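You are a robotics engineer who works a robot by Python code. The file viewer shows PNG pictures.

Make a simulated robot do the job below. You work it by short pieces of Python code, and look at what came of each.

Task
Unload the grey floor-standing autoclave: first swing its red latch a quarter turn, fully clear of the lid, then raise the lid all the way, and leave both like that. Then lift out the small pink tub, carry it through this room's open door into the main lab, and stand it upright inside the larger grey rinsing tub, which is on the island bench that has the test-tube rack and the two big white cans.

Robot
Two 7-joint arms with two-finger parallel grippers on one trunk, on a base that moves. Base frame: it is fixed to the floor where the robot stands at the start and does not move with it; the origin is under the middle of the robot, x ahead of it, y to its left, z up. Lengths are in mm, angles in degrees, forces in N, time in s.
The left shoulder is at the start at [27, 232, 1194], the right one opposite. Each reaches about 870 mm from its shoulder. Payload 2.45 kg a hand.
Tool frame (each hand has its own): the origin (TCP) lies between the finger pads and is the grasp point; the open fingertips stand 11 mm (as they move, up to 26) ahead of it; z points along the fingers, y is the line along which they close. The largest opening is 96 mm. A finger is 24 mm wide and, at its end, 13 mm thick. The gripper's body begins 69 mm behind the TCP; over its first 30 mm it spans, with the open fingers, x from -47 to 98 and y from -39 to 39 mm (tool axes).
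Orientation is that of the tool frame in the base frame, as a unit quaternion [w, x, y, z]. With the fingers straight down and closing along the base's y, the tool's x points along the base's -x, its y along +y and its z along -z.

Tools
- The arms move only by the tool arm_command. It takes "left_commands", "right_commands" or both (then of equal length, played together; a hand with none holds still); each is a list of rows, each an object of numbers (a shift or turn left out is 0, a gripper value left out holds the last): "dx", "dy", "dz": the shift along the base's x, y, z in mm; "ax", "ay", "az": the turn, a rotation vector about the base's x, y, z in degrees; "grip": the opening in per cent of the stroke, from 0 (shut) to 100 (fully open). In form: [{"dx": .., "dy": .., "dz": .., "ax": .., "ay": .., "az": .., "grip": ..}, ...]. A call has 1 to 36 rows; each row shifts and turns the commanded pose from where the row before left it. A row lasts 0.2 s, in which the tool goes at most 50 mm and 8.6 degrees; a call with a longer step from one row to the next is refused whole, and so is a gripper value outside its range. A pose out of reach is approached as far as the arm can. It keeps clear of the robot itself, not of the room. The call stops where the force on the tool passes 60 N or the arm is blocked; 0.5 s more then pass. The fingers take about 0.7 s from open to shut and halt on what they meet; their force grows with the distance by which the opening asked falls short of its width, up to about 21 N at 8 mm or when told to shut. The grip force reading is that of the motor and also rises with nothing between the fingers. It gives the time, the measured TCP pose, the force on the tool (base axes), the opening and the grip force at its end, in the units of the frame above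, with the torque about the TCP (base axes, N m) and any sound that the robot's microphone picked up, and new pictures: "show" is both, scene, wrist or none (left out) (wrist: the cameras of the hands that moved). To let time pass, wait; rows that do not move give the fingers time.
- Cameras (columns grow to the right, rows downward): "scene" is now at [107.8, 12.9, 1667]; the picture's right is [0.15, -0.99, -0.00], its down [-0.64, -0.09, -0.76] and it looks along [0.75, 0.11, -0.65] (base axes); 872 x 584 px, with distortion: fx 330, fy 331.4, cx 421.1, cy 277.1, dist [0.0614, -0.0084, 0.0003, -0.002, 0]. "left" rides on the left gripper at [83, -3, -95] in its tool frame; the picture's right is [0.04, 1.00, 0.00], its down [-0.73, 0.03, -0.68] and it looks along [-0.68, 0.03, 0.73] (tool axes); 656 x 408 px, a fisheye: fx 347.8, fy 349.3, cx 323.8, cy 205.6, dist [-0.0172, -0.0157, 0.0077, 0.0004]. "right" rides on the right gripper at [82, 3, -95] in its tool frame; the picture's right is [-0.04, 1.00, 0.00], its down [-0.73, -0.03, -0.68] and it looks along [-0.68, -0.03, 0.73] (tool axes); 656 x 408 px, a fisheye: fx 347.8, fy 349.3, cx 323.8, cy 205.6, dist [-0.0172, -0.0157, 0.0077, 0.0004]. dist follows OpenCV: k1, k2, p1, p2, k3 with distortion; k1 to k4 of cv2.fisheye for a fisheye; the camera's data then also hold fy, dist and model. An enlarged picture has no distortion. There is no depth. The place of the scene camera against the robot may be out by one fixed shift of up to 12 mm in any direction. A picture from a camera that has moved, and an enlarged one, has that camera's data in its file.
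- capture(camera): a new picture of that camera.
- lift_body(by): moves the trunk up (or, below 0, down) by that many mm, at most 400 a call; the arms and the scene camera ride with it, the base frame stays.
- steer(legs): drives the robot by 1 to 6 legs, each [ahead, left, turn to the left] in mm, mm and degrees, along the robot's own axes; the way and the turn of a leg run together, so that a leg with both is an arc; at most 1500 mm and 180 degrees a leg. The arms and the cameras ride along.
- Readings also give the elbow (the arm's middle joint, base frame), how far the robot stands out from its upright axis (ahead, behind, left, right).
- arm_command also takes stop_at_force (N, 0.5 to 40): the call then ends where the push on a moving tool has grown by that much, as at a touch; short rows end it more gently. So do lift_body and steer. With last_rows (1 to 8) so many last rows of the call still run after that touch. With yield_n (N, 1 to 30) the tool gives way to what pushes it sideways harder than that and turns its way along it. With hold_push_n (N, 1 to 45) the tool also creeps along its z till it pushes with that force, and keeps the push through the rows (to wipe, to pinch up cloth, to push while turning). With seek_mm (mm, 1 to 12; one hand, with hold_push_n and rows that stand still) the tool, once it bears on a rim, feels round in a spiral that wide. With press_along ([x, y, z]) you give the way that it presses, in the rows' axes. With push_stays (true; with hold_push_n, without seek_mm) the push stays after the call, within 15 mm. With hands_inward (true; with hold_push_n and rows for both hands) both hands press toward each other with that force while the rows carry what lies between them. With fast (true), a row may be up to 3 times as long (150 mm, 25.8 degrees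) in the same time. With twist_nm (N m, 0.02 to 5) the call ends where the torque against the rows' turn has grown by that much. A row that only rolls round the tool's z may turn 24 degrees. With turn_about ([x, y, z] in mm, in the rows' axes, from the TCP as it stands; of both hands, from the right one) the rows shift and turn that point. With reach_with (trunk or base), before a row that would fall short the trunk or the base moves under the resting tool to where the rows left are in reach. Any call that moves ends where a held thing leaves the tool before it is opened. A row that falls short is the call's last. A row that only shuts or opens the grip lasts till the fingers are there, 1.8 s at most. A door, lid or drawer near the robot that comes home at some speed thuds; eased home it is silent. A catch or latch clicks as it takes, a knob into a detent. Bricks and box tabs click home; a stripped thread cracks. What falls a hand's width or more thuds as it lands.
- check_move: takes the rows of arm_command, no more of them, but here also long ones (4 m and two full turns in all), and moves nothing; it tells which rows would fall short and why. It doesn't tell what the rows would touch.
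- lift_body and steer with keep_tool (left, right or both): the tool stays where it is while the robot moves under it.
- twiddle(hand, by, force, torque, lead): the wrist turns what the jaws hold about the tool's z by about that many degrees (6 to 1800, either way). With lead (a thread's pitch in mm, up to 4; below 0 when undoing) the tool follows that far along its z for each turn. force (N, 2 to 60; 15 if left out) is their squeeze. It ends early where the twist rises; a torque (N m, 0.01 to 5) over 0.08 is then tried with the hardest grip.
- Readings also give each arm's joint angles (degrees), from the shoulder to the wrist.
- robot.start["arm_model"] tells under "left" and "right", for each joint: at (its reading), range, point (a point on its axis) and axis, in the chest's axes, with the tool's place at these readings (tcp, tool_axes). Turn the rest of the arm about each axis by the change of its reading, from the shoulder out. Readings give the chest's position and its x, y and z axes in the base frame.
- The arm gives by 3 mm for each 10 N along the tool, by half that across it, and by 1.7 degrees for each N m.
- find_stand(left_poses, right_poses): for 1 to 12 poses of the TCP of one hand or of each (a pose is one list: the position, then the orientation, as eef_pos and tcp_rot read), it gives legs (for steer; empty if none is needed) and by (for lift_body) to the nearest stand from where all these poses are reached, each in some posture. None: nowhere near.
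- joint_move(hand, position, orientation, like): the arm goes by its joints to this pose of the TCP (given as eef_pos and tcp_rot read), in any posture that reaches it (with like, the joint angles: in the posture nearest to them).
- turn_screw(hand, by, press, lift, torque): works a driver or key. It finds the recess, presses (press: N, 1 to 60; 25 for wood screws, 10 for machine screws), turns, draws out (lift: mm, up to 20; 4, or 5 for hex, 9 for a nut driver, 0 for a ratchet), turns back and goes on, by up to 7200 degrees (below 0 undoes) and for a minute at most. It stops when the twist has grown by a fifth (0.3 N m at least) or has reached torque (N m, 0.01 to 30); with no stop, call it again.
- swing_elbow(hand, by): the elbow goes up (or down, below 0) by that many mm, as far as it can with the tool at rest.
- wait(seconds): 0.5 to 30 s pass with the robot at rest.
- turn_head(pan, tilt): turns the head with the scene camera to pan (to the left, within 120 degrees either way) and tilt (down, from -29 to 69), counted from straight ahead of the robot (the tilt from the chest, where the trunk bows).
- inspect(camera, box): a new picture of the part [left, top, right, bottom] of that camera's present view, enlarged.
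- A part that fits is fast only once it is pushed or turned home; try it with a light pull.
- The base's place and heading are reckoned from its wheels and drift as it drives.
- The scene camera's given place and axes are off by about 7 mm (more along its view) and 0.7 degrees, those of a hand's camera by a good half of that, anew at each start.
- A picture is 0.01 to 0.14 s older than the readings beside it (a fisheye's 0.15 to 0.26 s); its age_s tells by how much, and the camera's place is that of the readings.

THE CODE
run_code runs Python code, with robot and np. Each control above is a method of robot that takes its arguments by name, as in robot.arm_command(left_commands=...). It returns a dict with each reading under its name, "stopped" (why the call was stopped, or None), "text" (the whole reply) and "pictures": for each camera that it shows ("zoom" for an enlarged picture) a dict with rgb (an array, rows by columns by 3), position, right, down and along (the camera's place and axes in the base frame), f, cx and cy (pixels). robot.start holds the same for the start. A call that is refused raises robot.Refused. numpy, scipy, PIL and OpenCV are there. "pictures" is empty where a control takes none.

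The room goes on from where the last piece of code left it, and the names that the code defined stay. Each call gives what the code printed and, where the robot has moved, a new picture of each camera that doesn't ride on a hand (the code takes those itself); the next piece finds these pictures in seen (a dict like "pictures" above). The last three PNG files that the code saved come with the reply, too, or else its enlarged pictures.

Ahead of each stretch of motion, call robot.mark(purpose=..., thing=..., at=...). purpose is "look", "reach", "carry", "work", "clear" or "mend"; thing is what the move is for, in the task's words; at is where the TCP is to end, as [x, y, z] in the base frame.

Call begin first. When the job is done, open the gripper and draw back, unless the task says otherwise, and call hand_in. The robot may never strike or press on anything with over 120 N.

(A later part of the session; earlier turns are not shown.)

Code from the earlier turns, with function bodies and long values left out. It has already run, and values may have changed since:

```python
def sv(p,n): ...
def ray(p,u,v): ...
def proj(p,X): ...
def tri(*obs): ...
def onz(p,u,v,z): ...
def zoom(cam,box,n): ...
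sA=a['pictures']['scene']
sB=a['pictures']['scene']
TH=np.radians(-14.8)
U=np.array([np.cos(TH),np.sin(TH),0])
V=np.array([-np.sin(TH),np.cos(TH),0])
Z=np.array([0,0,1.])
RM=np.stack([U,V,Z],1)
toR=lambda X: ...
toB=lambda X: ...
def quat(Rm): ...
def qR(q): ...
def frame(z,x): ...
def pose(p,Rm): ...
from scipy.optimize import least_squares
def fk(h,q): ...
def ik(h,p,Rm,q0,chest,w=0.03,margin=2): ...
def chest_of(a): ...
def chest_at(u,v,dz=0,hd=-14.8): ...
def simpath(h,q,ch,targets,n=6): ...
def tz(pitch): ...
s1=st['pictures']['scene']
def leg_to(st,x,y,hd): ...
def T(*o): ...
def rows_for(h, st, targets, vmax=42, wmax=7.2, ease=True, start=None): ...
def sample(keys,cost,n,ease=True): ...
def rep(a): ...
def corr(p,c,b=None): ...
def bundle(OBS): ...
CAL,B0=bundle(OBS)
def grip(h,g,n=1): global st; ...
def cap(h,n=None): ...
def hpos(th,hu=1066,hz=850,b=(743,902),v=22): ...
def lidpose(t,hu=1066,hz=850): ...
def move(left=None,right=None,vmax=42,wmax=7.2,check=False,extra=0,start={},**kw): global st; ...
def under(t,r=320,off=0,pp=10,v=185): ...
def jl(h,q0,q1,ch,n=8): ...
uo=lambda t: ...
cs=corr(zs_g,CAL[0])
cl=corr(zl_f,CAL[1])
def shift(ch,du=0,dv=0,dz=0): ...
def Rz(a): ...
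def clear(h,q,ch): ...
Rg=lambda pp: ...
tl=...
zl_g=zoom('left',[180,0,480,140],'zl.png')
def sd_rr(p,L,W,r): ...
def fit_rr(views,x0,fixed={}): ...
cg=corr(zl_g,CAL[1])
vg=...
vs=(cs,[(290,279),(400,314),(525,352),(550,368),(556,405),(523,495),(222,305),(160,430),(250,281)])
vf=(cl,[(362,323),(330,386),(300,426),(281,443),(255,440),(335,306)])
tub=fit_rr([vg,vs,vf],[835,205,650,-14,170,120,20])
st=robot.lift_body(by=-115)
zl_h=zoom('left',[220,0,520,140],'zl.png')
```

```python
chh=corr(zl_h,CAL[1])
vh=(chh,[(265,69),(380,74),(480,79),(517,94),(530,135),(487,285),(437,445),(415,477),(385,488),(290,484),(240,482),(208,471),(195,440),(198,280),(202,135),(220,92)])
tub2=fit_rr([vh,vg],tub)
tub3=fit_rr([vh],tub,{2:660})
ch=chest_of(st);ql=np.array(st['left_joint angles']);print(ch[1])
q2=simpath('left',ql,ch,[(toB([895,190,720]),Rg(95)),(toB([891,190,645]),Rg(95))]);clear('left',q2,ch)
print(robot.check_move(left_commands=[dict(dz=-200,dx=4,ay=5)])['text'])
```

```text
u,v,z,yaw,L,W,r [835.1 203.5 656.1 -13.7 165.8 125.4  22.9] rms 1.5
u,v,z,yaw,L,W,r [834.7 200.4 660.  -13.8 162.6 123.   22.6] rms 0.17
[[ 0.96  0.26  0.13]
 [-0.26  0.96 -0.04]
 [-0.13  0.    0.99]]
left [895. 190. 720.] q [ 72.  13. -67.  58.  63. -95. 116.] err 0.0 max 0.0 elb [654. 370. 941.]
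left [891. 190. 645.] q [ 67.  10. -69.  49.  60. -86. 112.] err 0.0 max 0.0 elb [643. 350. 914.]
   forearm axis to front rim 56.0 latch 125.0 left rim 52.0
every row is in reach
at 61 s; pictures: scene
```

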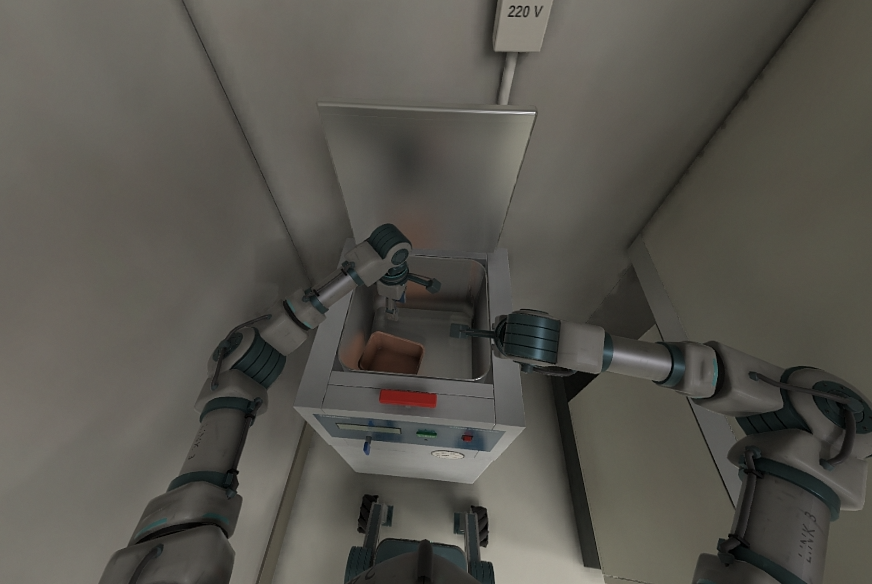

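```python
st=robot.swing_elbow(hand='left',by=130);rep(st)
ch=chest_of(st);ql=np.array(st['left_joint angles'])
q2=simpath('left',ql,ch,[(toB([895,190,720]),Rg(95)),(toB([891,190,645]),Rg(95))]);clear('left',q2,ch)
move(left=[(toB([896,186,710]),Rg(96),40)],vmax=32)
clear('left',np.array(st['left_joint angles']),chest_of(st))
l10=cap('left');zl_i=zoom('left',[220,0,560,260],'zl.png')
```

```text
stopped: None clock 62.2 base [305.7, 14.0, -15.2] chest [335.6, 0.8, 1078.0] out [649.0, 310.0, 407.0, 506.0]
left room [887.2 183.6 844.5] z [ 0.  0. -1.] x [-0.24 -0.97 -0.  ] F [-0.9  0.1  0.3] M [ 0.   -0.01 -0.02] w 42.8 0.1 elb [ 667.  415. 1108.] q [104.5, 21.5, -105.6, 75.5, 99.4, -79.0, 128.7]
right room [773.8 -43.1 925. ] z [ 0.47  0.   -0.88] x [-0.  1.  0.] F [-0.5 -0.   0.2] M [-0.   -0.02  0.03] w 28.8 0.1 elb [ 609. -357. 1095.] q [100.7, 42.0, -87.1, 126.3, -112.8, 89.3, -6.6]
left [895. 190. 720.] q [  92.   14. -109.   58.   98.  -74.  120.] err 0.0 max 0.0 elb [ 679.  374. 1032.]
left [891. 190. 645.] q [  84.   10. -110.   49.   97.  -69.  116.] err 0.0 max 0.0 elb [672. 351. 986.]
   forearm axis to front rim 107.0 latch 147.0 left rim 83.0
stopped: None clock 64.0 base [305.8, 14.0, -15.2] chest [334.2, 0.8, 1077.5] out [684.0, 310.0, 361.0, 506.0]
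left room [897.5 187.1 711.5] z [-0.1   0.03 -0.99] x [-0.24 -0.97 -0.  ] F [ 0.1 -0.2  0.1] M [-0.02 -0.01  0.02] w 38.8 0.1 elb [ 678.  362. 1024.] q [90.7, 13.1, -108.5, 56.2, 98.7, -74.8, 118.7]
right room [773.8 -42.9 925. ] z [ 0.47  0.   -0.88] x [-0.  1.  0.] F [-0.6  0.4  0.2] M [0.01 0.01 0.01] w 28.8 0.1 elb [ 609. -357. 1095.] q [100.7, 42.0, -87.1, 126.4, -112.8, 89.3, -6.6]
left joints allow a turn about the tool's z of : [290.0, -50.0]
   forearm axis to front rim 155.0 latch 179.0 left rim 129.0
at 64 s; pictures: scene, left.png, zl.png
```

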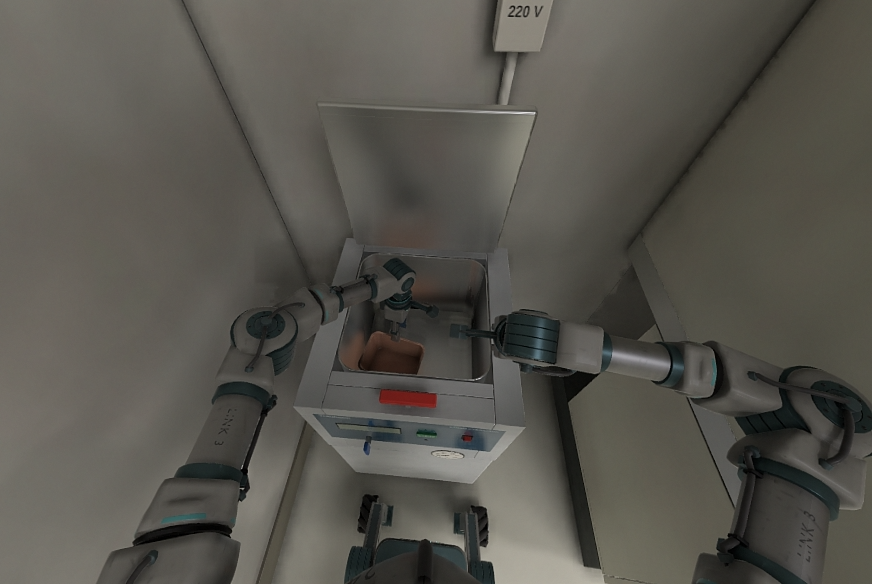

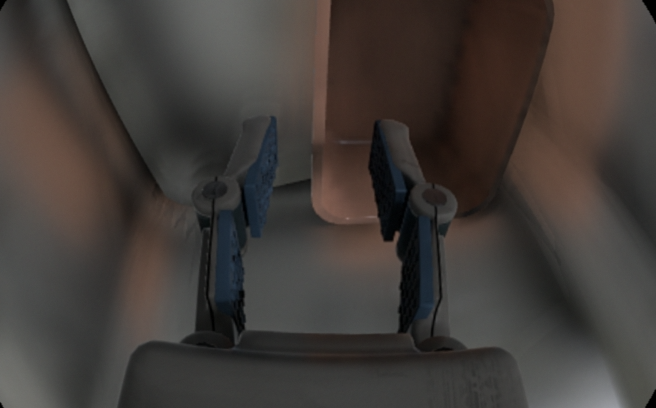

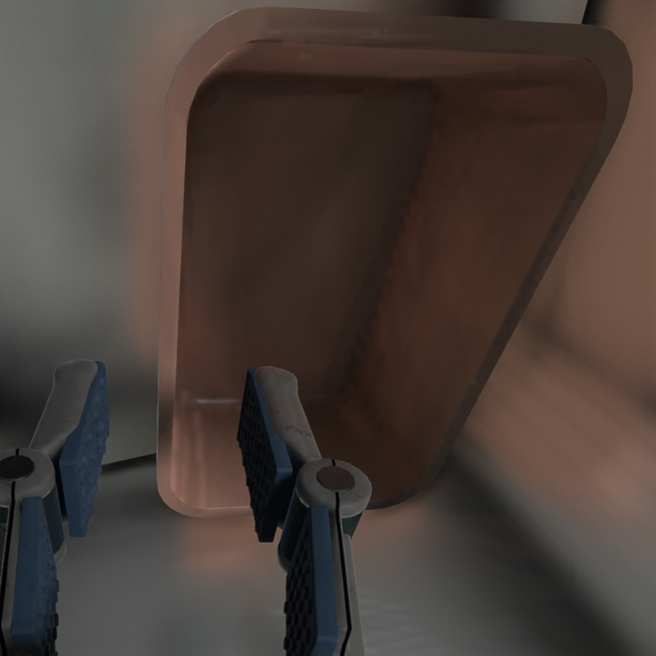

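```python
ci=corr(zl_i,CAL[1])
vi=(ci,[(265,7),(420,15),(580,23),(620,38),(633,80),(530,300),(445,475),(420,502),(380,515),(200,517),(168,505),(158,470),(160,300),(164,110),(200,38)])
tub2=fit_rr([vh,vi],tub)
a=np.radians(tub2[3]);nw=np.array([np.cos(a),np.sin(a),0])
pg=np.array([tub2[0],tub2[1],tub2[2]-10])+nw*(tub2[5]/2-4.5);print(pg)
assert abs(pg[2]-648)<10
robot.mark(purpose='reach',thing="small pink tub",at=toB(pg).tolist())
move(left=[(toB(pg),Rg(96),40)],vmax=20)
clear('left',np.array(st['left_joint angles']),chest_of(st))
l11=cap('left','l11.png')
if st['stopped'] is None and np.linalg.norm(st['left_force'])<4:
    grip('left',0)
l12=cap('left');zs_h=zoom('scene',[330,290,480,390],'zs.png')
```

```text
u,v,z,yaw,L,W,r [834.5 201.5 656.3 -13.4 164.9 124.9  23.1] rms 1.03
[890.88 188.04 646.29]
stopped: None clock 65.3 base [305.7, 14.0, -15.2] chest [334.2, 0.7, 1077.5] out [677.0, 310.0, 345.0, 506.0]
left room [890.1 187.4 643.6] z [-0.1   0.03 -0.99] x [-0.24 -0.97 -0.  ] F [ 0.9  0.6 -0.3] M [-0.02  0.03  0.  ] w 38.8 0.0 elb [670. 349. 988.] q [83.5, 10.4, -108.4, 49.5, 95.6, -70.5, 116.2]
right room [773.9 -43.1 925. ] z [ 0.47  0.   -0.88] x [-0.  1.  0.] F [0.7 0.1 0.7] M [-0.01  0.02 -0.02] w 28.8 0.0 elb [ 609. -357. 1095.] q [100.7, 42.0, -87.1, 126.3, -112.8, 89.3, -6.6]
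left joints allow a turn about the tool's z of : [280.0, -60.0]
   forearm axis to front rim 105.0 latch 145.0 left rim 84.0
stopped: None clock 66.0 base [305.8, 14.0, -15.2] chest [334.1, 0.7, 1077.5] out [677.0, 310.0, 344.0, 506.0]
left room [889.7 186.9 643.8] z [-0.1   0.03 -0.99] x [-0.24 -0.97 -0.  ] F [ 0.  -0.4 -0.3] M [-0.03 -0.01  0.  ] w 3.2 17.7 elb [673. 349. 987.] q [83.6, 10.4, -108.4, 49.5, 95.7, -70.6, 116.2]
right room [773.9 -43.1 924.9] z [ 0.47  0.   -0.88] x [-0.  1.  0.] F [-0.1 -0.4 -0.3] M [ 0.04 -0.03  0.01] w 28.8 0.0 elb [ 609. -357. 1095.] q [100.7, 42.0, -87.1, 126.3, -112.8, 89.3, -6.6]
left_mean force : [-0.23, 0.05, 0.15]
right_mean force : [-0.19, -0.14, -0.07]
left joints allow a turn about the tool's z of : [280.0, -60.0]
at 66 s; pictures: scene, l11.png, left.png, zs.png
```

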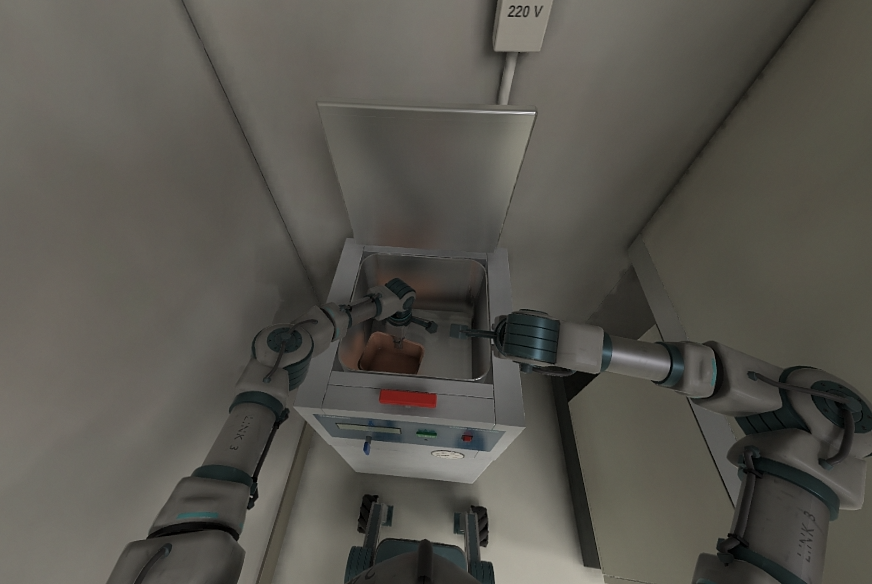

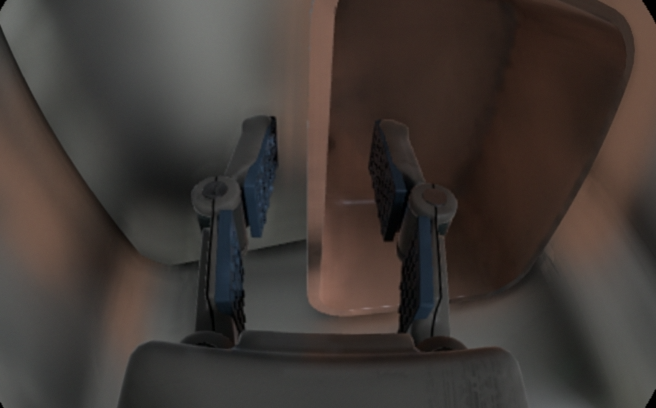

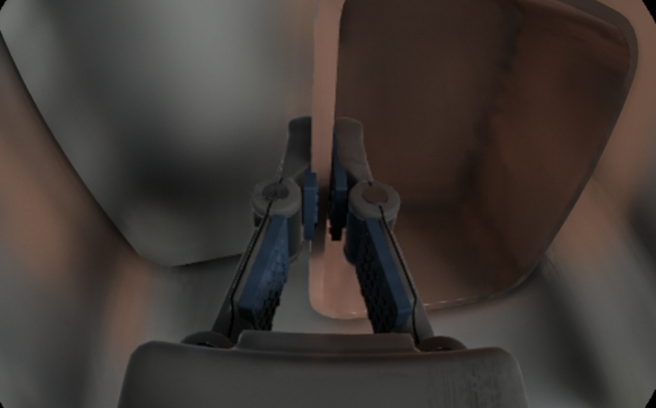

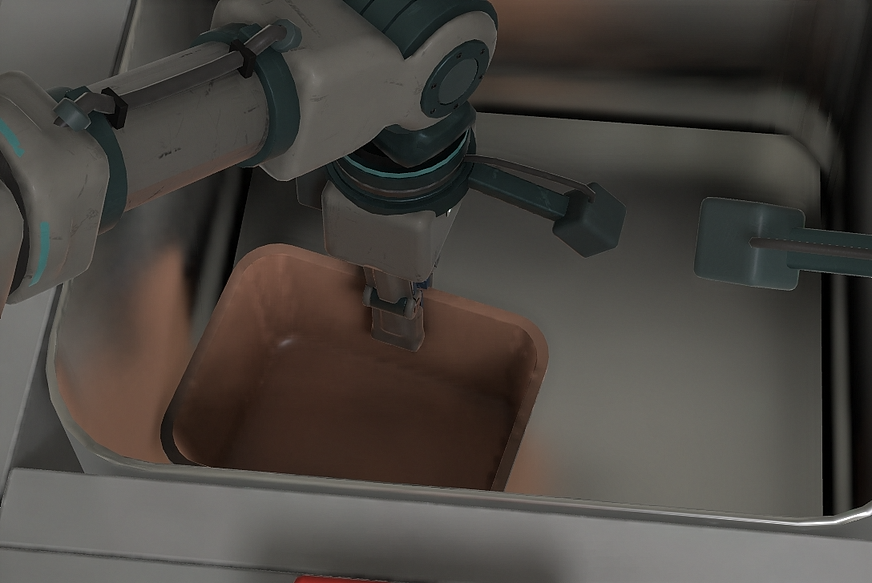

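```python
G_p=np.array(st['left_eef_pos']);G_R=qR(st['left_tcp_rot'])
TUB_c=G_R.T@(toB([tub2[0]-1.5,tub2[1],tub2[2]])-G_p);TUB_R=G_R.T@(RM@Rz(tub2[3]))
robot.mark(purpose='carry',thing="small pink tub",at=toB([885,165,880]).tolist())
move(left=[(toB([890,185,665]),G_R,0),(toB([890,168,720]),G_R,0),(toB([885,165,880]),G_R,0)],vmax=26,extra=3)
l13=cap('left');zs_h=zoom('scene',[320,220,500,380],'zs.png')
```

```text
stopped: None clock 69.0 base [305.7, 14.0, -15.2] chest [334.0, 0.8, 1078.0] out [672.0, 310.0, 376.0, 506.0]
left room [887.  166.9 881.9] z [-0.1   0.03 -0.99] x [-0.24 -0.97 -0.  ] F [ 0.4 -0.1 -0.6] M [-0.03 -0.03  0.01] w 3.2 18.0 elb [ 675.  385. 1120.] q [106.0, 16.2, -103.2, 67.3, 105.1, -88.2, 125.6]
right room [773.9 -43.  924.9] z [ 0.47  0.   -0.88] x [-0.  1.  0.] F [-0.3 -0.6  0.4] M [ 0.02 -0.    0.02] w 28.8 0.0 elb [ 609. -357. 1095.] q [100.6, 42.0, -87.1, 126.3, -112.9, 89.2, -6.6]
left_mean force : [-0.22, 0.16, -0.4]
right_mean force : [0.01, 0.13, -0.18]
left joints allow a turn about the tool's z of : [290.0, -50.0]
at 69 s; pictures: scene, left.png, zs.png
```

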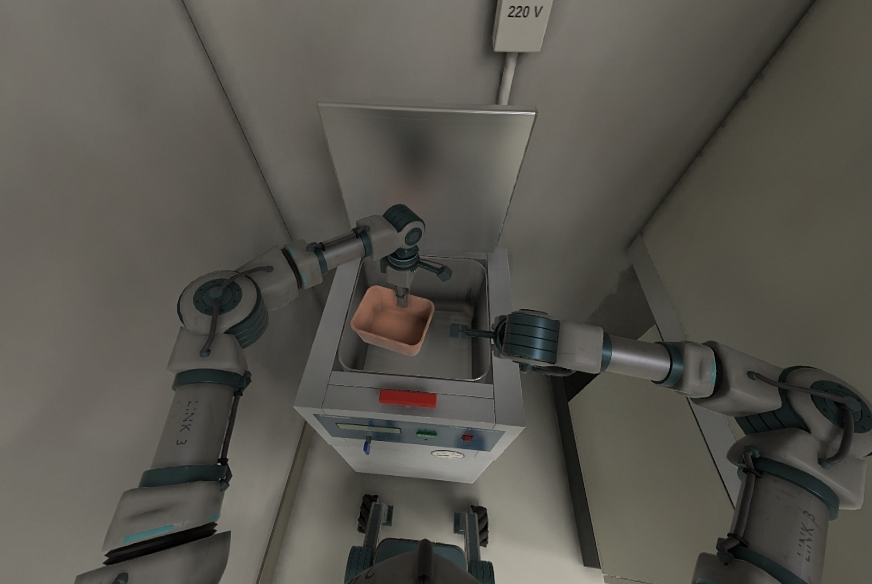

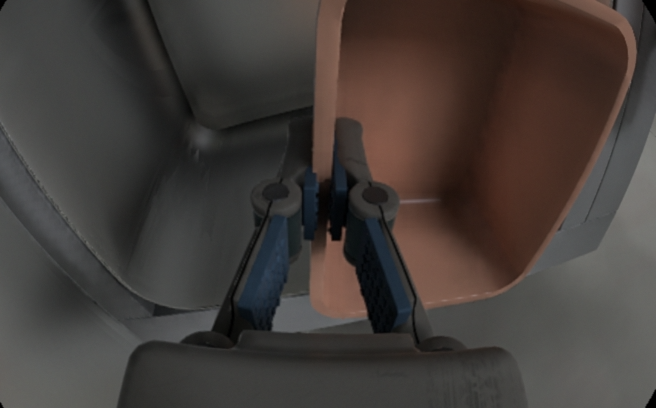

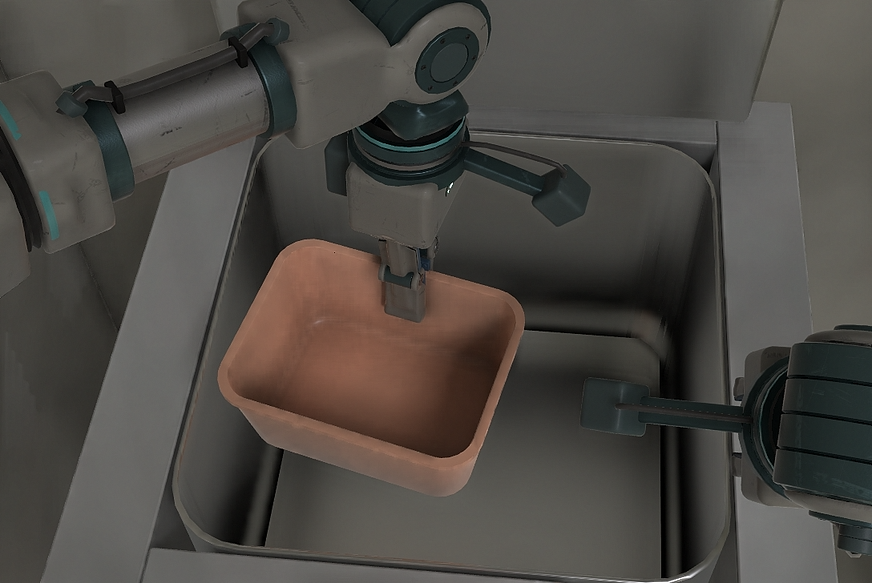

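```python
robot.mark(purpose='carry',thing="small pink tub",at=toB([600,165,1030]).tolist())
st=robot.lift_body(by=150);rep(st)
assert st['stopped'] is None and st['left_eef_pos'][2]>1000
st=robot.steer(legs=[[-280,0,0]]);rep(st)
print([toR(onz(sA,*pt,850)).round() for pt in((585,152),(578,161),(710,161),(524,129))])
```

```text
stopped: None clock 71.4 base [305.7, 14.0, -15.2] chest [312.7, 5.5, 1228.7] out [673.0, 310.0, 350.0, 501.0]
left room [ 886.1  164.7 1029.6] z [-0.1   0.03 -0.99] x [-0.24 -0.97 -0.  ] F [-0.7  1.6  0.3] M [ 0.01 -0.03 -0.02] w 3.2 17.9 elb [ 654.  352. 1175.] q [79.8, 10.6, -63.9, 58.5, 70.4, -108.9, 119.8]
right room [ 773.9  -43.2 1074.7] z [ 0.46  0.01 -0.89] x [-0.    1.    0.01] F [-0.   0.1 -0.5] M [-0.02 -0.04  0.01] w 28.8 0.1 elb [ 591. -343. 1196.] q [82.9, 39.7, -74.8, 121.7, -117.7, 95.8, -13.7]
stopped: None clock 73.8 base [42.2, 83.9, -15.4] chest [50.9, 77.4, 1228.2] out [671.0, 306.0, 350.0, 502.0]
left room [ 615.8  166.4 1030.8] z [-0.1   0.03 -0.99] x [-0.25 -0.97 -0.  ] F [-0.8 -0.1 -1. ] M [-0.   -0.03 -0.02] w 3.2 17.6 elb [ 389.  354. 1175.] q [79.9, 10.7, -64.0, 58.6, 70.5, -108.9, 119.9]
right room [ 501.7  -42.1 1076.1] z [ 0.47  0.01 -0.89] x [-0.    1.    0.01] F [0.  0.  0.3] M [ 0.01 -0.01 -0.01] w 28.8 0.1 elb [ 320. -344. 1199.] q [83.0, 39.8, -74.8, 121.8, -117.7, 95.8, -13.7]
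[array([-1850., -5223.,   850.]), array([-1562., -4586.,   850.]), array([-3041., -4588.,   850.]), array([-1503., -7949.,   850.])]
at 74 s; pictures: scene
```

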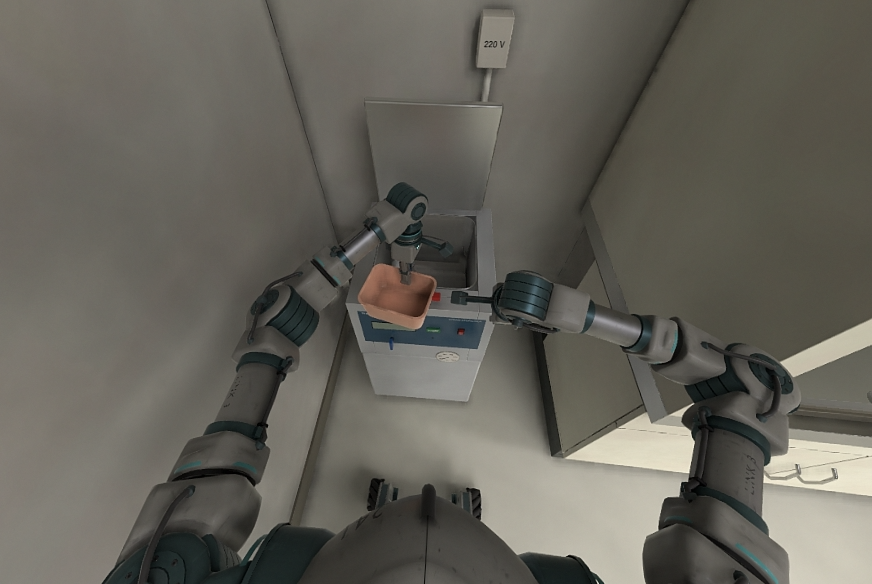

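```python
ch=chest_of(st);qr=np.array(st['right_joint angles']);ql=np.array(st['left_joint angles'])
qh=[-18,5,-5,50,-100,20,-14]
jl('right',qr,qh,ch)
q2=simpath('left',ql,ch,[(toB([470,50,1030]),Rz(-25)@G_R)])
q2=simpath('left',ql,ch,[(toB([450,50,1000]),Rz(-35)@G_R)])
```

```text
0.00 tcp [ 498.  -42. 1079.] z [ 0.47  0.   -0.88] x [0. 1. 0.] elb [ 320. -344. 1197.] wr [ 402.  -43. 1262.]
0.12 tcp [ 515.    8. 1034.] z [ 0.34  0.25 -0.91] x [0.06 0.96 0.28] elb [ 321. -323. 1136.] wr [ 446.  -43. 1221.]
0.25 tcp [532.  44. 986.] z [ 0.23  0.47 -0.85] x [0.22 0.83 0.52] elb [ 306. -302. 1074.] wr [ 483.  -53. 1162.]
0.38 tcp [546.  62. 930.] z [ 0.2   0.65 -0.74] x [0.44 0.61 0.66] elb [ 275. -280. 1015.] wr [ 505.  -71. 1082.]
0.50 tcp [552.  59. 855.] z [ 0.24  0.75 -0.62] x [0.67 0.33 0.66] elb [ 230. -258.  964.] wr [503. -96. 982.]
0.62 tcp [535.  35. 756.] z [ 0.34  0.76 -0.55] x [0.84 0.01 0.54] elb [ 172. -236.  924.] wr [ 464. -123.  870.]
0.75 tcp [476.  -7. 640.] z [ 0.45  0.68 -0.57] x [ 0.89 -0.31  0.34] elb [ 105. -214.  898.] wr [ 383. -148.  758.]
0.88 tcp [358. -56. 521.] z [ 0.49  0.53 -0.69] x [ 0.8  -0.59  0.12] elb [  32. -192.  888.] wr [ 257. -166.  664.]
1.00 tcp [ 175. -103.  431.] z [ 0.39  0.33 -0.86] x [ 0.59 -0.8  -0.04] elb [ -42. -170.  896.] wr [  94. -172.  608.]
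left [ 470.   50. 1030.] q [  75.    6.  -69.   86.   76. -113.  128.] err 0.0 max 0.0 elb [ 382.  323. 1146.]
left [ 450.   50. 1000.] q [  72.    6.  -70.   91.   73. -112.  121.] err 0.0 max 0.0 elb [ 376.  327. 1124.]
at 74 s; pictures: none, as the robot has not moved
```

```python
tr=[(toB([500,-130,850]),frame(tz(45),V),30),(toB([400,-160,620]),frame(tz(45),V),30),(toB([190,-165,410]),frame(tz(70),V),30)]
q=simpath('right',qr,ch,[t[:2] for t in tr],n=10)
move(right=tr,check=True)
```

```text
right [ 500. -130.  850.] q [  84.   47. -123.  118. -162.   61.   13.] err 14.1 max 14.1 elb [ 288. -380. 1182.]
right [ 400. -160.  620.] q [  67.   22. -145.   90. -162.   59.   40.] err 63.1 max 63.1 elb [ 328. -257. 1073.]
right [ 190. -165.  410.] q [  29.   11. -145.   43. -162.   28.   37.] err 41.5 max 62.4 elb [ 179. -192.  917.]
20 right hand would fall short: row 6, 7, 8, 9, 10, 11, 12, 13, 14, 15, 17, 18, 19 (row 6: joint 5 at its end (1 is at the shoulder); short by 14.0 mm and 1.0 degrees; another posture of the arm reaches the last pose; with reach_with the robot looks for a place from which the rows are in reach)
at 74 s; pictures: scene
```

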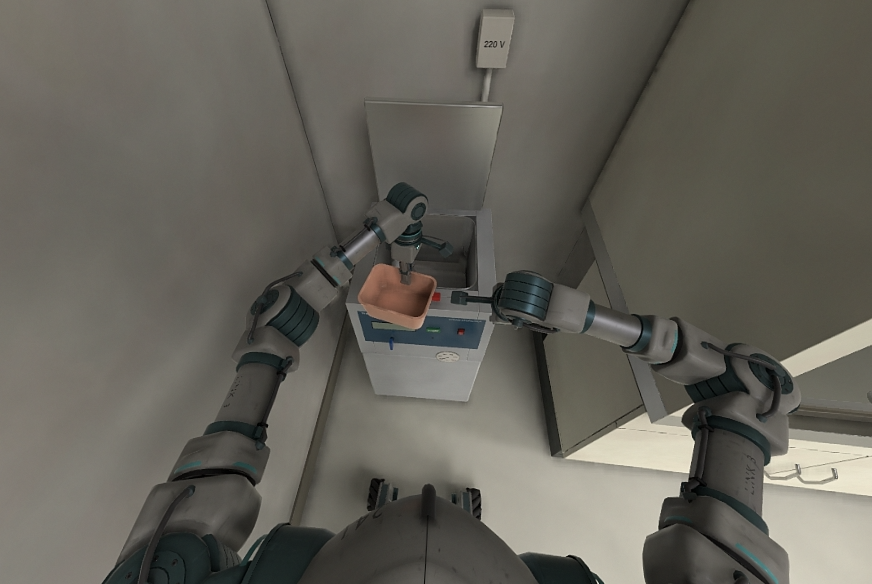

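```python
for tr in ([(toB([430,-110,850]),frame(tz(85),V),30),(toB([300,-165,560]),frame(tz(92),V),30),(toB([130,-170,400]),frame(tz(95),V),30)],
           [(toB([430,-90,850]),frame(tz(85)+0.2*V,V),30),(toB([330,-120,560]),frame(tz(90)+0.25*V,V),30),(toB([200,-125,410]),frame(tz(90)+0.25*V,V),30)]):
    q=simpath('right',qr,ch,[t[:2] for t in tr],n=10)
    move(right=tr,check=True)
```

```text
right [ 430. -110.  850.] q [  63.   49.  -86.  114. -119.   80.  -23.] err 0.0 max 0.0 elb [ 259. -384. 1112.]
right [ 300. -165.  560.] q [  36.   42.  -98.   83. -135.   48.  -28.] err 0.0 max 0.0 elb [ 194. -350.  999.]
right [ 130. -170.  400.] q [  15.   24. -101.   45. -142.   23.  -26.] err 0.0 max 0.0 elb [ 112. -255.  911.]
21 every row is in reach
right [430. -90. 850.] q [  59.   51.  -82.  114. -114.   70.  -28.] err 0.0 max 0.0 elb [ 244. -395. 1107.]
right [ 330. -120.  560.] q [  34.   40.  -93.   78. -122.   36.  -43.] err 0.0 max 0.0 elb [ 193. -341.  991.]
right [ 200. -125.  410.] q [  18.   22.  -97.   41. -103.   12.  -67.] err 0.1 max 0.1 elb [ 132. -247.  913.]
19 every row is in reach
at 74 s; pictures: scene
```

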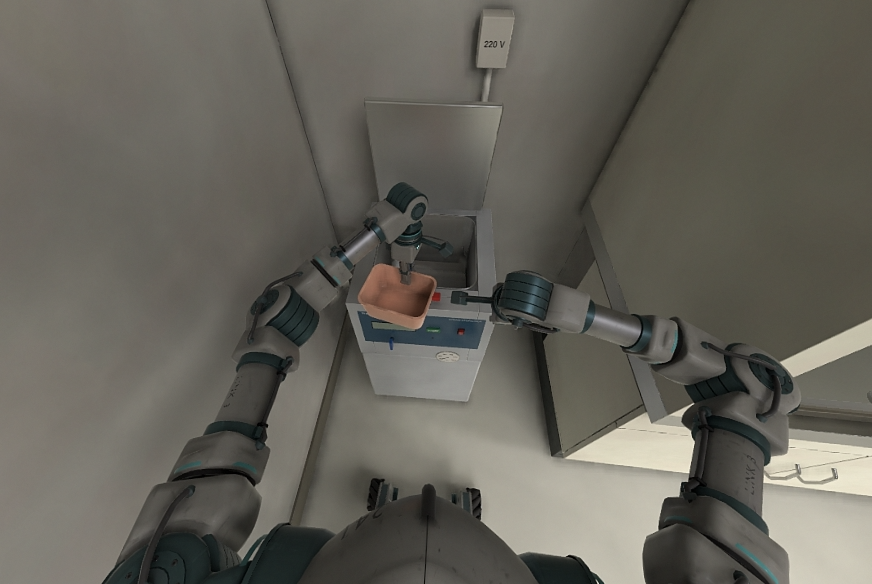

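```python
tr=[(toB([430,-110,850]),frame(tz(85),V),30),(toB([300,-160,560]),frame(tz(90),V),30),(toB([150,-155,378]),frame(tz(88),V),30)]
tl=[(toB([490,70,1030]),Rz(-20)@G_R,0)]
simpath('right',qr,ch,[t[:2] for t in tr],n=10);simpath('left',ql,ch,[t[:2] for t in tl])
move(right=tr,left=tl,check=True)
robot.mark(purpose='carry',thing="small pink tub",at=tl[0][0].tolist())
move(right=tr,left=tl)
```

```text
right [ 430. -110.  850.] q [  63.   49.  -86.  114. -119.   80.  -23.] err 0.0 max 0.0 elb [ 259. -384. 1112.]
right [ 300. -160.  560.] q [  35.   42.  -98.   84. -139.   47.  -24.] err 0.0 max 0.0 elb [ 192. -350.  998.]
right [ 150. -155.  378.] q [  12.   16.  -98.   31. -154.   16.  -17.] err 0.0 max 0.0 elb [ 102. -207.  896.]
left [ 490.   70. 1030.] q [  75.    8.  -67.   84.   75. -113.  128.] err 0.0 max 0.0 elb [ 382.  335. 1147.]
21 every row is in reach
stopped: None clock 78.8 base [42.2, 83.9, -15.4] chest [49.4, 79.0, 1227.9] out [540.0, 307.0, 330.0, 366.0]
left room [ 489.6   68.6 1031.7] z [-0.09  0.06 -0.99] x [-0.56 -0.83 -0.  ] F [-0.1 -0.2 -0.7] M [-0.01 -0.02  0.  ] w 3.2 18.0 elb [ 390.  352. 1208.] q [86.8, 10.5, -82.4, 84.4, 89.2, -101.3, 130.7]
right room [ 151.6 -156.2  377.6] z [ 0.03 -0.   -1.  ] x [ 0.  1. -0.] F [-0.5  0.7  0.3] M [0.01 0.01 0.04] w 28.8 0.0 elb [  99. -210.  896.] q [12.0, 16.3, -97.3, 32.4, -155.8, 16.8, -16.9]
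left joints allow a turn about the tool's z of : [300.0, -40.0]
right joints allow a turn about the tool's z of : [230.0, -210.0]
at 79 s; pictures: scene
```

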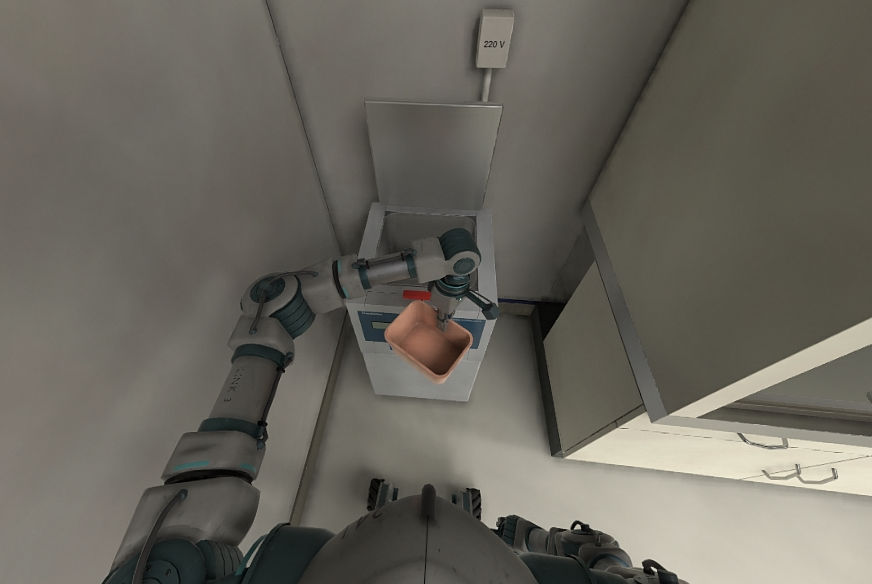

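```python
s3=seen['scene'];zs_i=zoom('scene',[330,90,530,330],'zs.png')
robot.mark(purpose='look',thing="this room's open door",at=st['left_eef_pos'])
st=robot.turn_head(pan=-120,tilt=40);s4=st['pictures']['scene']
```

```text
at 81 s; pictures: scene, zs.png
```

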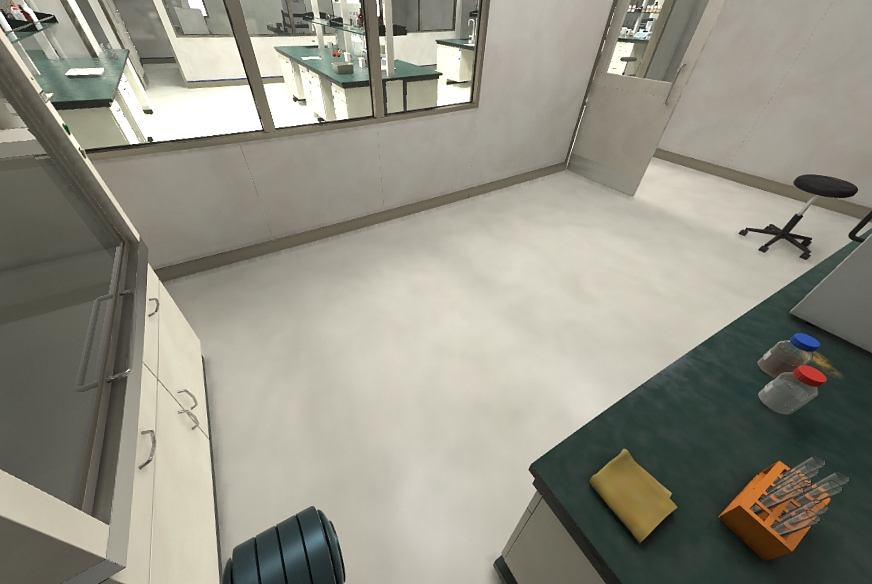

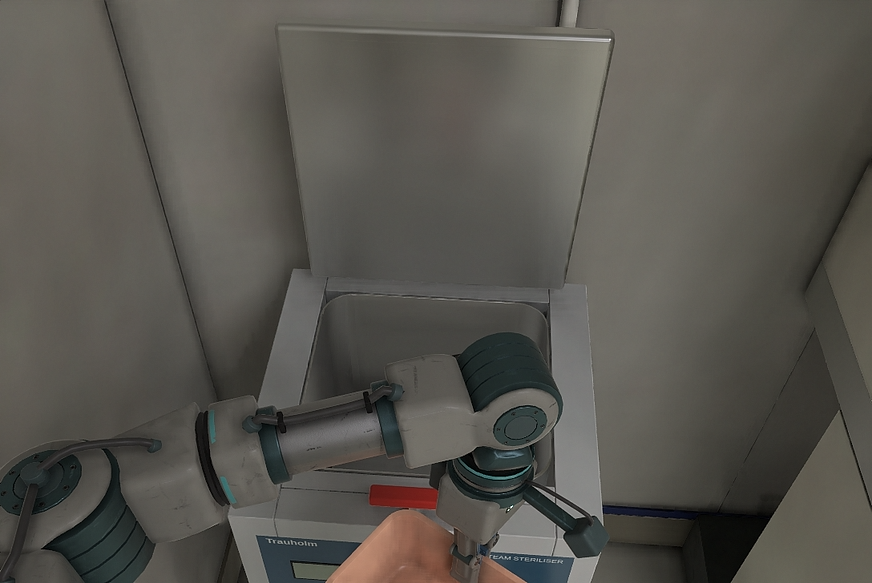

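```python
c4=corr(s4,CAL[0]);c3=corr(s3,CAL[0]);cA=corr(sA,CAL[0],B0);cB=corr(sB,CAL[0],B0);c1=corr(s1,CAL[0],B0)
def Zs(p,pts,z): return [toR(onz(p,*pt,z)).round()[:2].tolist() for pt in pts]
print('rack corner',T((c4,768,560),(cB,176,533)),'box corner',T((c4,808,375),(cB,42,422)))
for z in(800,850):print('bench',z,Zs(c4,[(531,464),(620,583),(852,241)],z))
print('bench foot',Zs(c4,[(494,563)],0))
print('hood corner up',T((c4,108,558),(c3,668,415),(c1,700,473)),'low',T((c4,127,566),(c3,651,422),(c1,680,477)))
print('hood floor',Zs(c4,[(204,358),(218,560)],0),Zs(c3,[(552,457)],0))
print('hood far',T((c4,141,240),(cA,378,262)),'sash handle',T((c4,80,388),(cA,305,362)),'door handle',T((c4,155,445),(cA,323,430),(c3,762,446)))
print('wall',Zs(c4,[(162,282),(567,169)],0),'leaf end',Zs(c4,[(633,196)],0),'far wall',Zs(c4,[(655,157),(858,218)],0),'stool',Zs(c4,[(742,235),(764,252),(804,258)],0))
```

```text
rack corner (array([-380. ,  100.1, 1257.3]), [0.4, 0.4]) box corner (array([-1062.6,    47.6,  1002.1]), [3.1, 3.1])
bench 800 [[-453.0, -159.0], [-447.0, 79.0], [-2407.0, -151.0]]
bench 850 [[-429.0, -149.0], [-424.0, 75.0], [-2274.0, -142.0]]
bench foot [[-445.0, -126.0]]
hood corner up (array([ 371.3, -440.2,  881.4]), [3.3, 2.9, 3.1]) low (array([ 378.2, -448.4,  801.9]), [3.4, 2.6, 4.0])
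hood floor [[448.0, -1762.0], [461.0, -685.0]] [[446.0, -462.0]]
hood far (array([  270.2, -1271.1,  1071. ]), [2.1, 2.1]) sash handle (array([ 426.8, -840.5,  939.4]), [7.3, 7.3]) door handle (array([ 407.3, -831.7,  626.7]), [7.7, 6.8, 4.1])
wall [[654.0, -2706.0], [-3816.0, -2676.0]] leaf end [[-3811.0, -1770.0]] far wall [[-5111.0, -2333.0], [-5079.0, -411.0]] stool [[-3886.0, -792.0], [-3738.0, -573.0], [-3899.0, -378.0]]
at 81 s; pictures: none, as the robot has not moved
```

```python
LOW=[(x,y,45) for x in(-267,0,235) for y in(-205,205)]+[(80,-298,70),(130,-250,70),(-267,0,45)]
HIGH=[(10,232,95),(10,-232,95),(-100,0,140),(190,250,70),(371,260,75),(430,110,55),(490,-35,60),(430,-100,35)]
def dbox(P,b): return np.linalg.norm(np.maximum(0,np.maximum(np.array(b[:2])-P,P-np.array(b[2:4]))),axis=-1)
OB={'bench':(-3500,-160,-425,600,0),'hood':(368,-1850,1200,-440,1),'wall':(-5000,572,1200,700,1),'auto':(590,-95,1100,362,1)}
def clr(u,v,h,OB):
    a=np.radians(h);M=np.array([[np.cos(a),-np.sin(a)],[np.sin(a),np.cos(a)]]);out={}
    for k,b in OB.items():
        C=np.array(LOW+HIGH if b[4] else LOW,float);out[k]=(dbox(C[:,:2]@M.T+[u,v],b)-C[:,2]).min()
    return out
def here(): 
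    x,y,h=st['robot x, y, heading'];r=toR([x,y,0]);return (r[0],r[1],h+14.8)
def legs_room(ws,p=None):
    p=p or here();L=[]
    for w in ws: L.append(leg_to({'robot x, y, heading':p},*w));p=w
    return L
def sweep(ws,OB,p=None):
    p=p or here();res=[]
    for lg,w in zip(legs_room(ws,p),ws):
        m={k:1e9 for k in OB}
        for s in np.linspace(0,1,25):
            t=np.radians(lg[2])*s;a=np.radians(p[2])+t/2;k=np.sinc(t/2/np.pi)*s
            c=clr(p[0]+k*(lg[0]*np.cos(a)-lg[1]*np.sin(a)),p[1]+k*(lg[0]*np.sin(a)+lg[1]*np.cos(a)),p[2]+lg[2]*s,OB)
            m={q:min(m[q],c[q]) for q in m}
        res.append({q:round(v) for q,v in m.items()});p=w
    return res
print(here())
best=[]
for u1 in(50,80):
 for v1 in(100,120):
  for h1 in(-100,-110,-120):
   for u2 in(-20,-60,-100):
    for h2 in(-110,-125):
      ws=[(u1,v1,h1),(u2,-560,h2),(-500,-1000,-160)]
      r_=sweep(ws,OB);best.append((min(min(d.values()) for d in r_),ws,r_))
best.sort(key=lambda t:-t[0])
for b in best[:5]:print(b)
```

```text
(np.float64(19.36804790829536), np.float64(91.89629328880451), -0.5999999999999996)
(21, [(50, 100, -100), (-20, -560, -110), (-500, -1000, -160)], [{'bench': 71, 'hood': 86, 'wall': 87, 'auto': 21}, {'bench': 83, 'hood': 39, 'wall': 128, 'auto': 218}, {'bench': 269, 'hood': 67, 'wall': 766, 'auto': 388}])
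(21, [(50, 100, -100), (-60, -560, -110), (-500, -1000, -160)], [{'bench': 71, 'hood': 86, 'wall': 87, 'auto': 21}, {'bench': 66, 'hood': 66, 'wall': 128, 'auto': 218}, {'bench': 230, 'hood': 104, 'wall': 766, 'auto': 418}])
(21, [(50, 100, -100), (-60, -560, -125), (-500, -1000, -160)], [{'bench': 71, 'hood': 86, 'wall': 87, 'auto': 21}, {'bench': 84, 'hood': 52, 'wall': 128, 'auto': 218}, {'bench': 234, 'hood': 62, 'wall': 751, 'auto': 446}])
(21, [(50, 100, -100), (-100, -560, -110), (-500, -1000, -160)], [{'bench': 71, 'hood': 86, 'wall': 87, 'auto': 21}, {'bench': 50, 'hood': 79, 'wall': 128, 'auto': 218}, {'bench': 192, 'hood': 143, 'wall': 766, 'auto': 451}])
(21, [(50, 100, -100), (-100, -560, -125), (-500, -1000, -160)], [{'bench': 71, 'hood': 86, 'wall': 87, 'auto': 21}, {'bench': 66, 'hood': 74, 'wall': 128, 'auto': 218}, {'bench': 227, 'hood': 102, 'wall': 751, 'auto': 473}])
at 81 s; pictures: none, as the robot has not moved
```

```python
robot.mark(purpose='carry',thing="small pink tub",at=toB([-2500,-1250,1030]).tolist())
st=robot.turn_head(pan=0,tilt=42)
st=robot.steer(legs=legs_room([(50,100,-102)]));rep(st)
s5=cap('scene','s.png');c5=corr(s5,CAL[0])
```

```text
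stopped: None clock 88.1 base [72.5, 81.5, -119.2] chest [68.2, 76.2, 1227.5] out [540.0, 302.0, 331.0, 366.0]
left room [ -81.7 -353.3 1031.2] z [ 0.08  0.08 -0.99] x [-0.67  0.74  0.  ] F [-0.2  0.9 -0.6] M [ 0.01  0.04 -0.03] w 3.2 18.2 elb [ 219. -320. 1206.] q [86.7, 10.7, -82.3, 84.5, 89.2, -101.0, 130.5]
right room [-219.4   28.7  377.4] z [-0.01 -0.03 -1.  ] x [ 0.97 -0.24 -0.  ] F [ 0.7 -0.3 -0.4] M [-0.01  0.01 -0.01] w 28.8 0.1 elb [-262.   90.  896.] q [12.1, 16.2, -97.3, 32.3, -155.6, 16.8, -17.0]
at 88 s; pictures: scene, s.png
```

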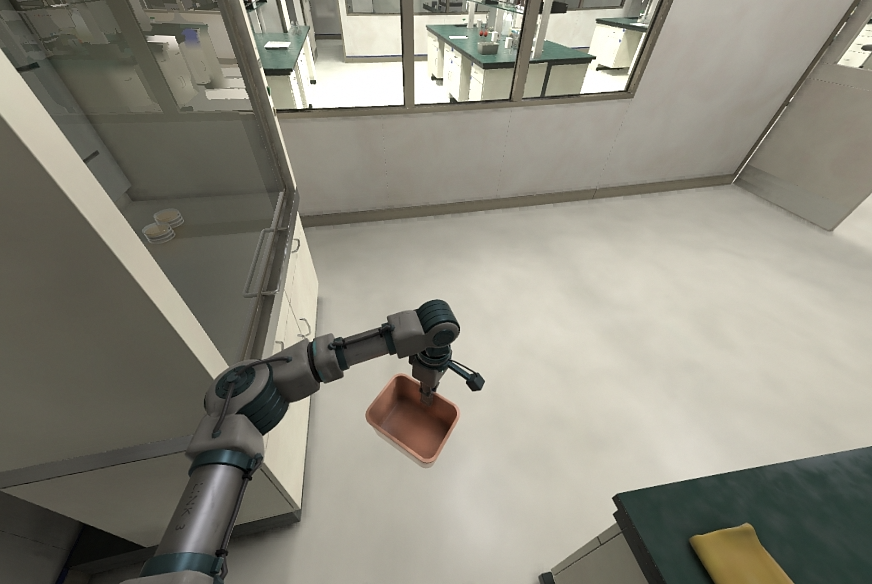

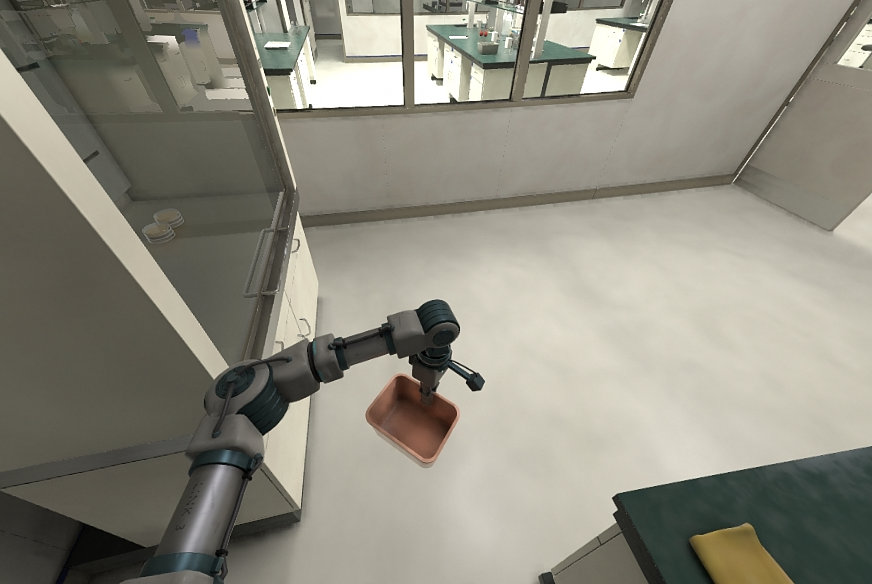

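```python
print(here(),'hood',Zs(c5,[(300,521)],0),'bench foot',Zs(c5,[(539,582)],0),'bench',T((c5,613,495),(c4,531,464)),Zs(c5,[(613,495)],830),'wall',Zs(c5,[(303,228),(733,184),(832,232)],0))
zs_j=zoom('scene',[440,10,560,80],'zs.png')
ws=[(-75,-560,-115),(-700,-1150,-170),(-2100,-1280,-180)]
print(sweep(ws,OB),legs_room(ws))
```

```text
(np.float64(49.27586640205638), np.float64(97.31592362160825), -104.4) hood [[416.0, -485.0]] bench foot [[-448.0, -79.0]] bench (array([-312.5,  -94.7, 1088.2]), [12.2, 12.2]) [[-446.0, -122.0]] wall [[438.0, -2725.0], [-3940.0, -2405.0], [-3901.0, -1504.0]]
[{'bench': 57, 'hood': 77, 'wall': 120, 'auto': 223}, {'bench': 241, 'hood': 104, 'wall': 758, 'auto': 435}, {'bench': 640, 'hood': 724, 'wall': 1372, 'auto': 1289}] [[661.679615082599, 104.72530015985738, -10.599999999999994], [888.7471816386416, 91.05867923460025, -55.0], [1407.7889646463796, 7.496782493321277, -10.0]]
at 88 s; pictures: zs.png
```

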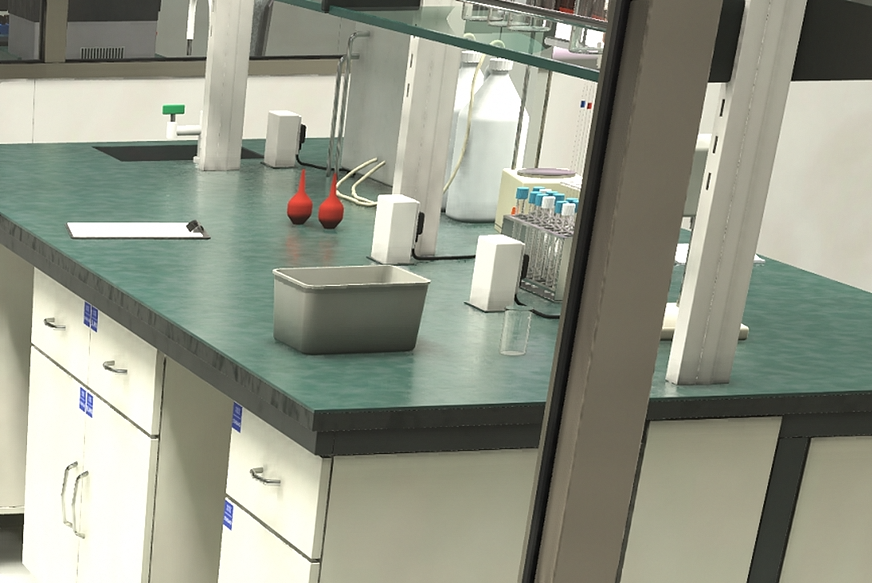

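```python
def setTH(d):
    global TH,THd,U,V,RM
    THd=d;TH=np.radians(d);U=np.array([np.cos(TH),np.sin(TH),0]);V=np.array([-np.sin(TH),np.cos(TH),0]);RM=np.stack([U,V,Z],1)
def here(): 
    x,y,h=st['robot x, y, heading'];r=toR([x,y,0]);return (float(r[0]),float(r[1]),h-THd)
setTH(-19.0)
print(here(),'hood',Zs(c5,[(300,521)],0),'bench foot',Zs(c5,[(539,582)],0),Zs(c5,[(613,495)],830),'wall',Zs(c5,[(303,228),(733,184),(832,232)],0))
ws=[(-80,-560,-114),(-700,-1150,-170),(-2100,-1280,-180)]
print(sweep(ws,OB),legs_room(ws))
st=robot.steer(legs=legs_room(ws));rep(st)
s6=robot.capture(camera='scene')['pictures']['scene'];c6=corr(s6,CAL[0]);print(here())
```

```text
(42.0162921426922, 100.66345510948818, -100.2) hood [[450.0, -453.0]] bench foot [[-441.0, -112.0]] [[-436.0, -155.0]] wall [[637.0, -2686.0], [-3753.0, -2687.0], [-3780.0, -1786.0]]
[{'bench': 58, 'hood': 77, 'wall': 127, 'auto': 226}, {'bench': 231, 'hood': 112, 'wall': 760, 'auto': 437}, {'bench': 640, 'hood': 724, 'wall': 1372, 'auto': 1289}] [[668.9510013455625, 77.82736068802954, -13.800000000000011], [886.6807519430326, 86.623184269682, -56.0], [1407.7889646463796, 7.496782493321277, -10.0]]
stopped: None clock 102.9 base [-2351.6, -473.4, 158.9] chest [-2356.2, -470.0, 1227.4] out [539.0, 306.0, 331.0, 366.0]
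left room [-2535.7 -1182.1  1031.1] z [ 0.09 -0.06 -0.99] x [0.58 0.82 0.01] F [-0.2  0.9  0.5] M [ 0.04  0.09 -0.01] w 3.2 18.0 elb [-2441. -1470.  1204.] q [86.7, 10.7, -82.3, 84.5, 89.2, -101.0, 130.6]
right room [-2193.5  -966.6   377.4] z [-0.03  0.   -1.  ] x [-0.02 -1.   -0.  ] F [-0.5  0.5  0.7] M [0.01 0.   0.  ] w 28.8 0.1 elb [-2140.  -912.   895.] q [12.1, 16.3, -97.4, 32.4, -155.6, 16.8, -17.0]
cut short : leg 2
(-2069.3575180593357, -1213.2145657101662, 177.9)
at 103 s; pictures: scene
```

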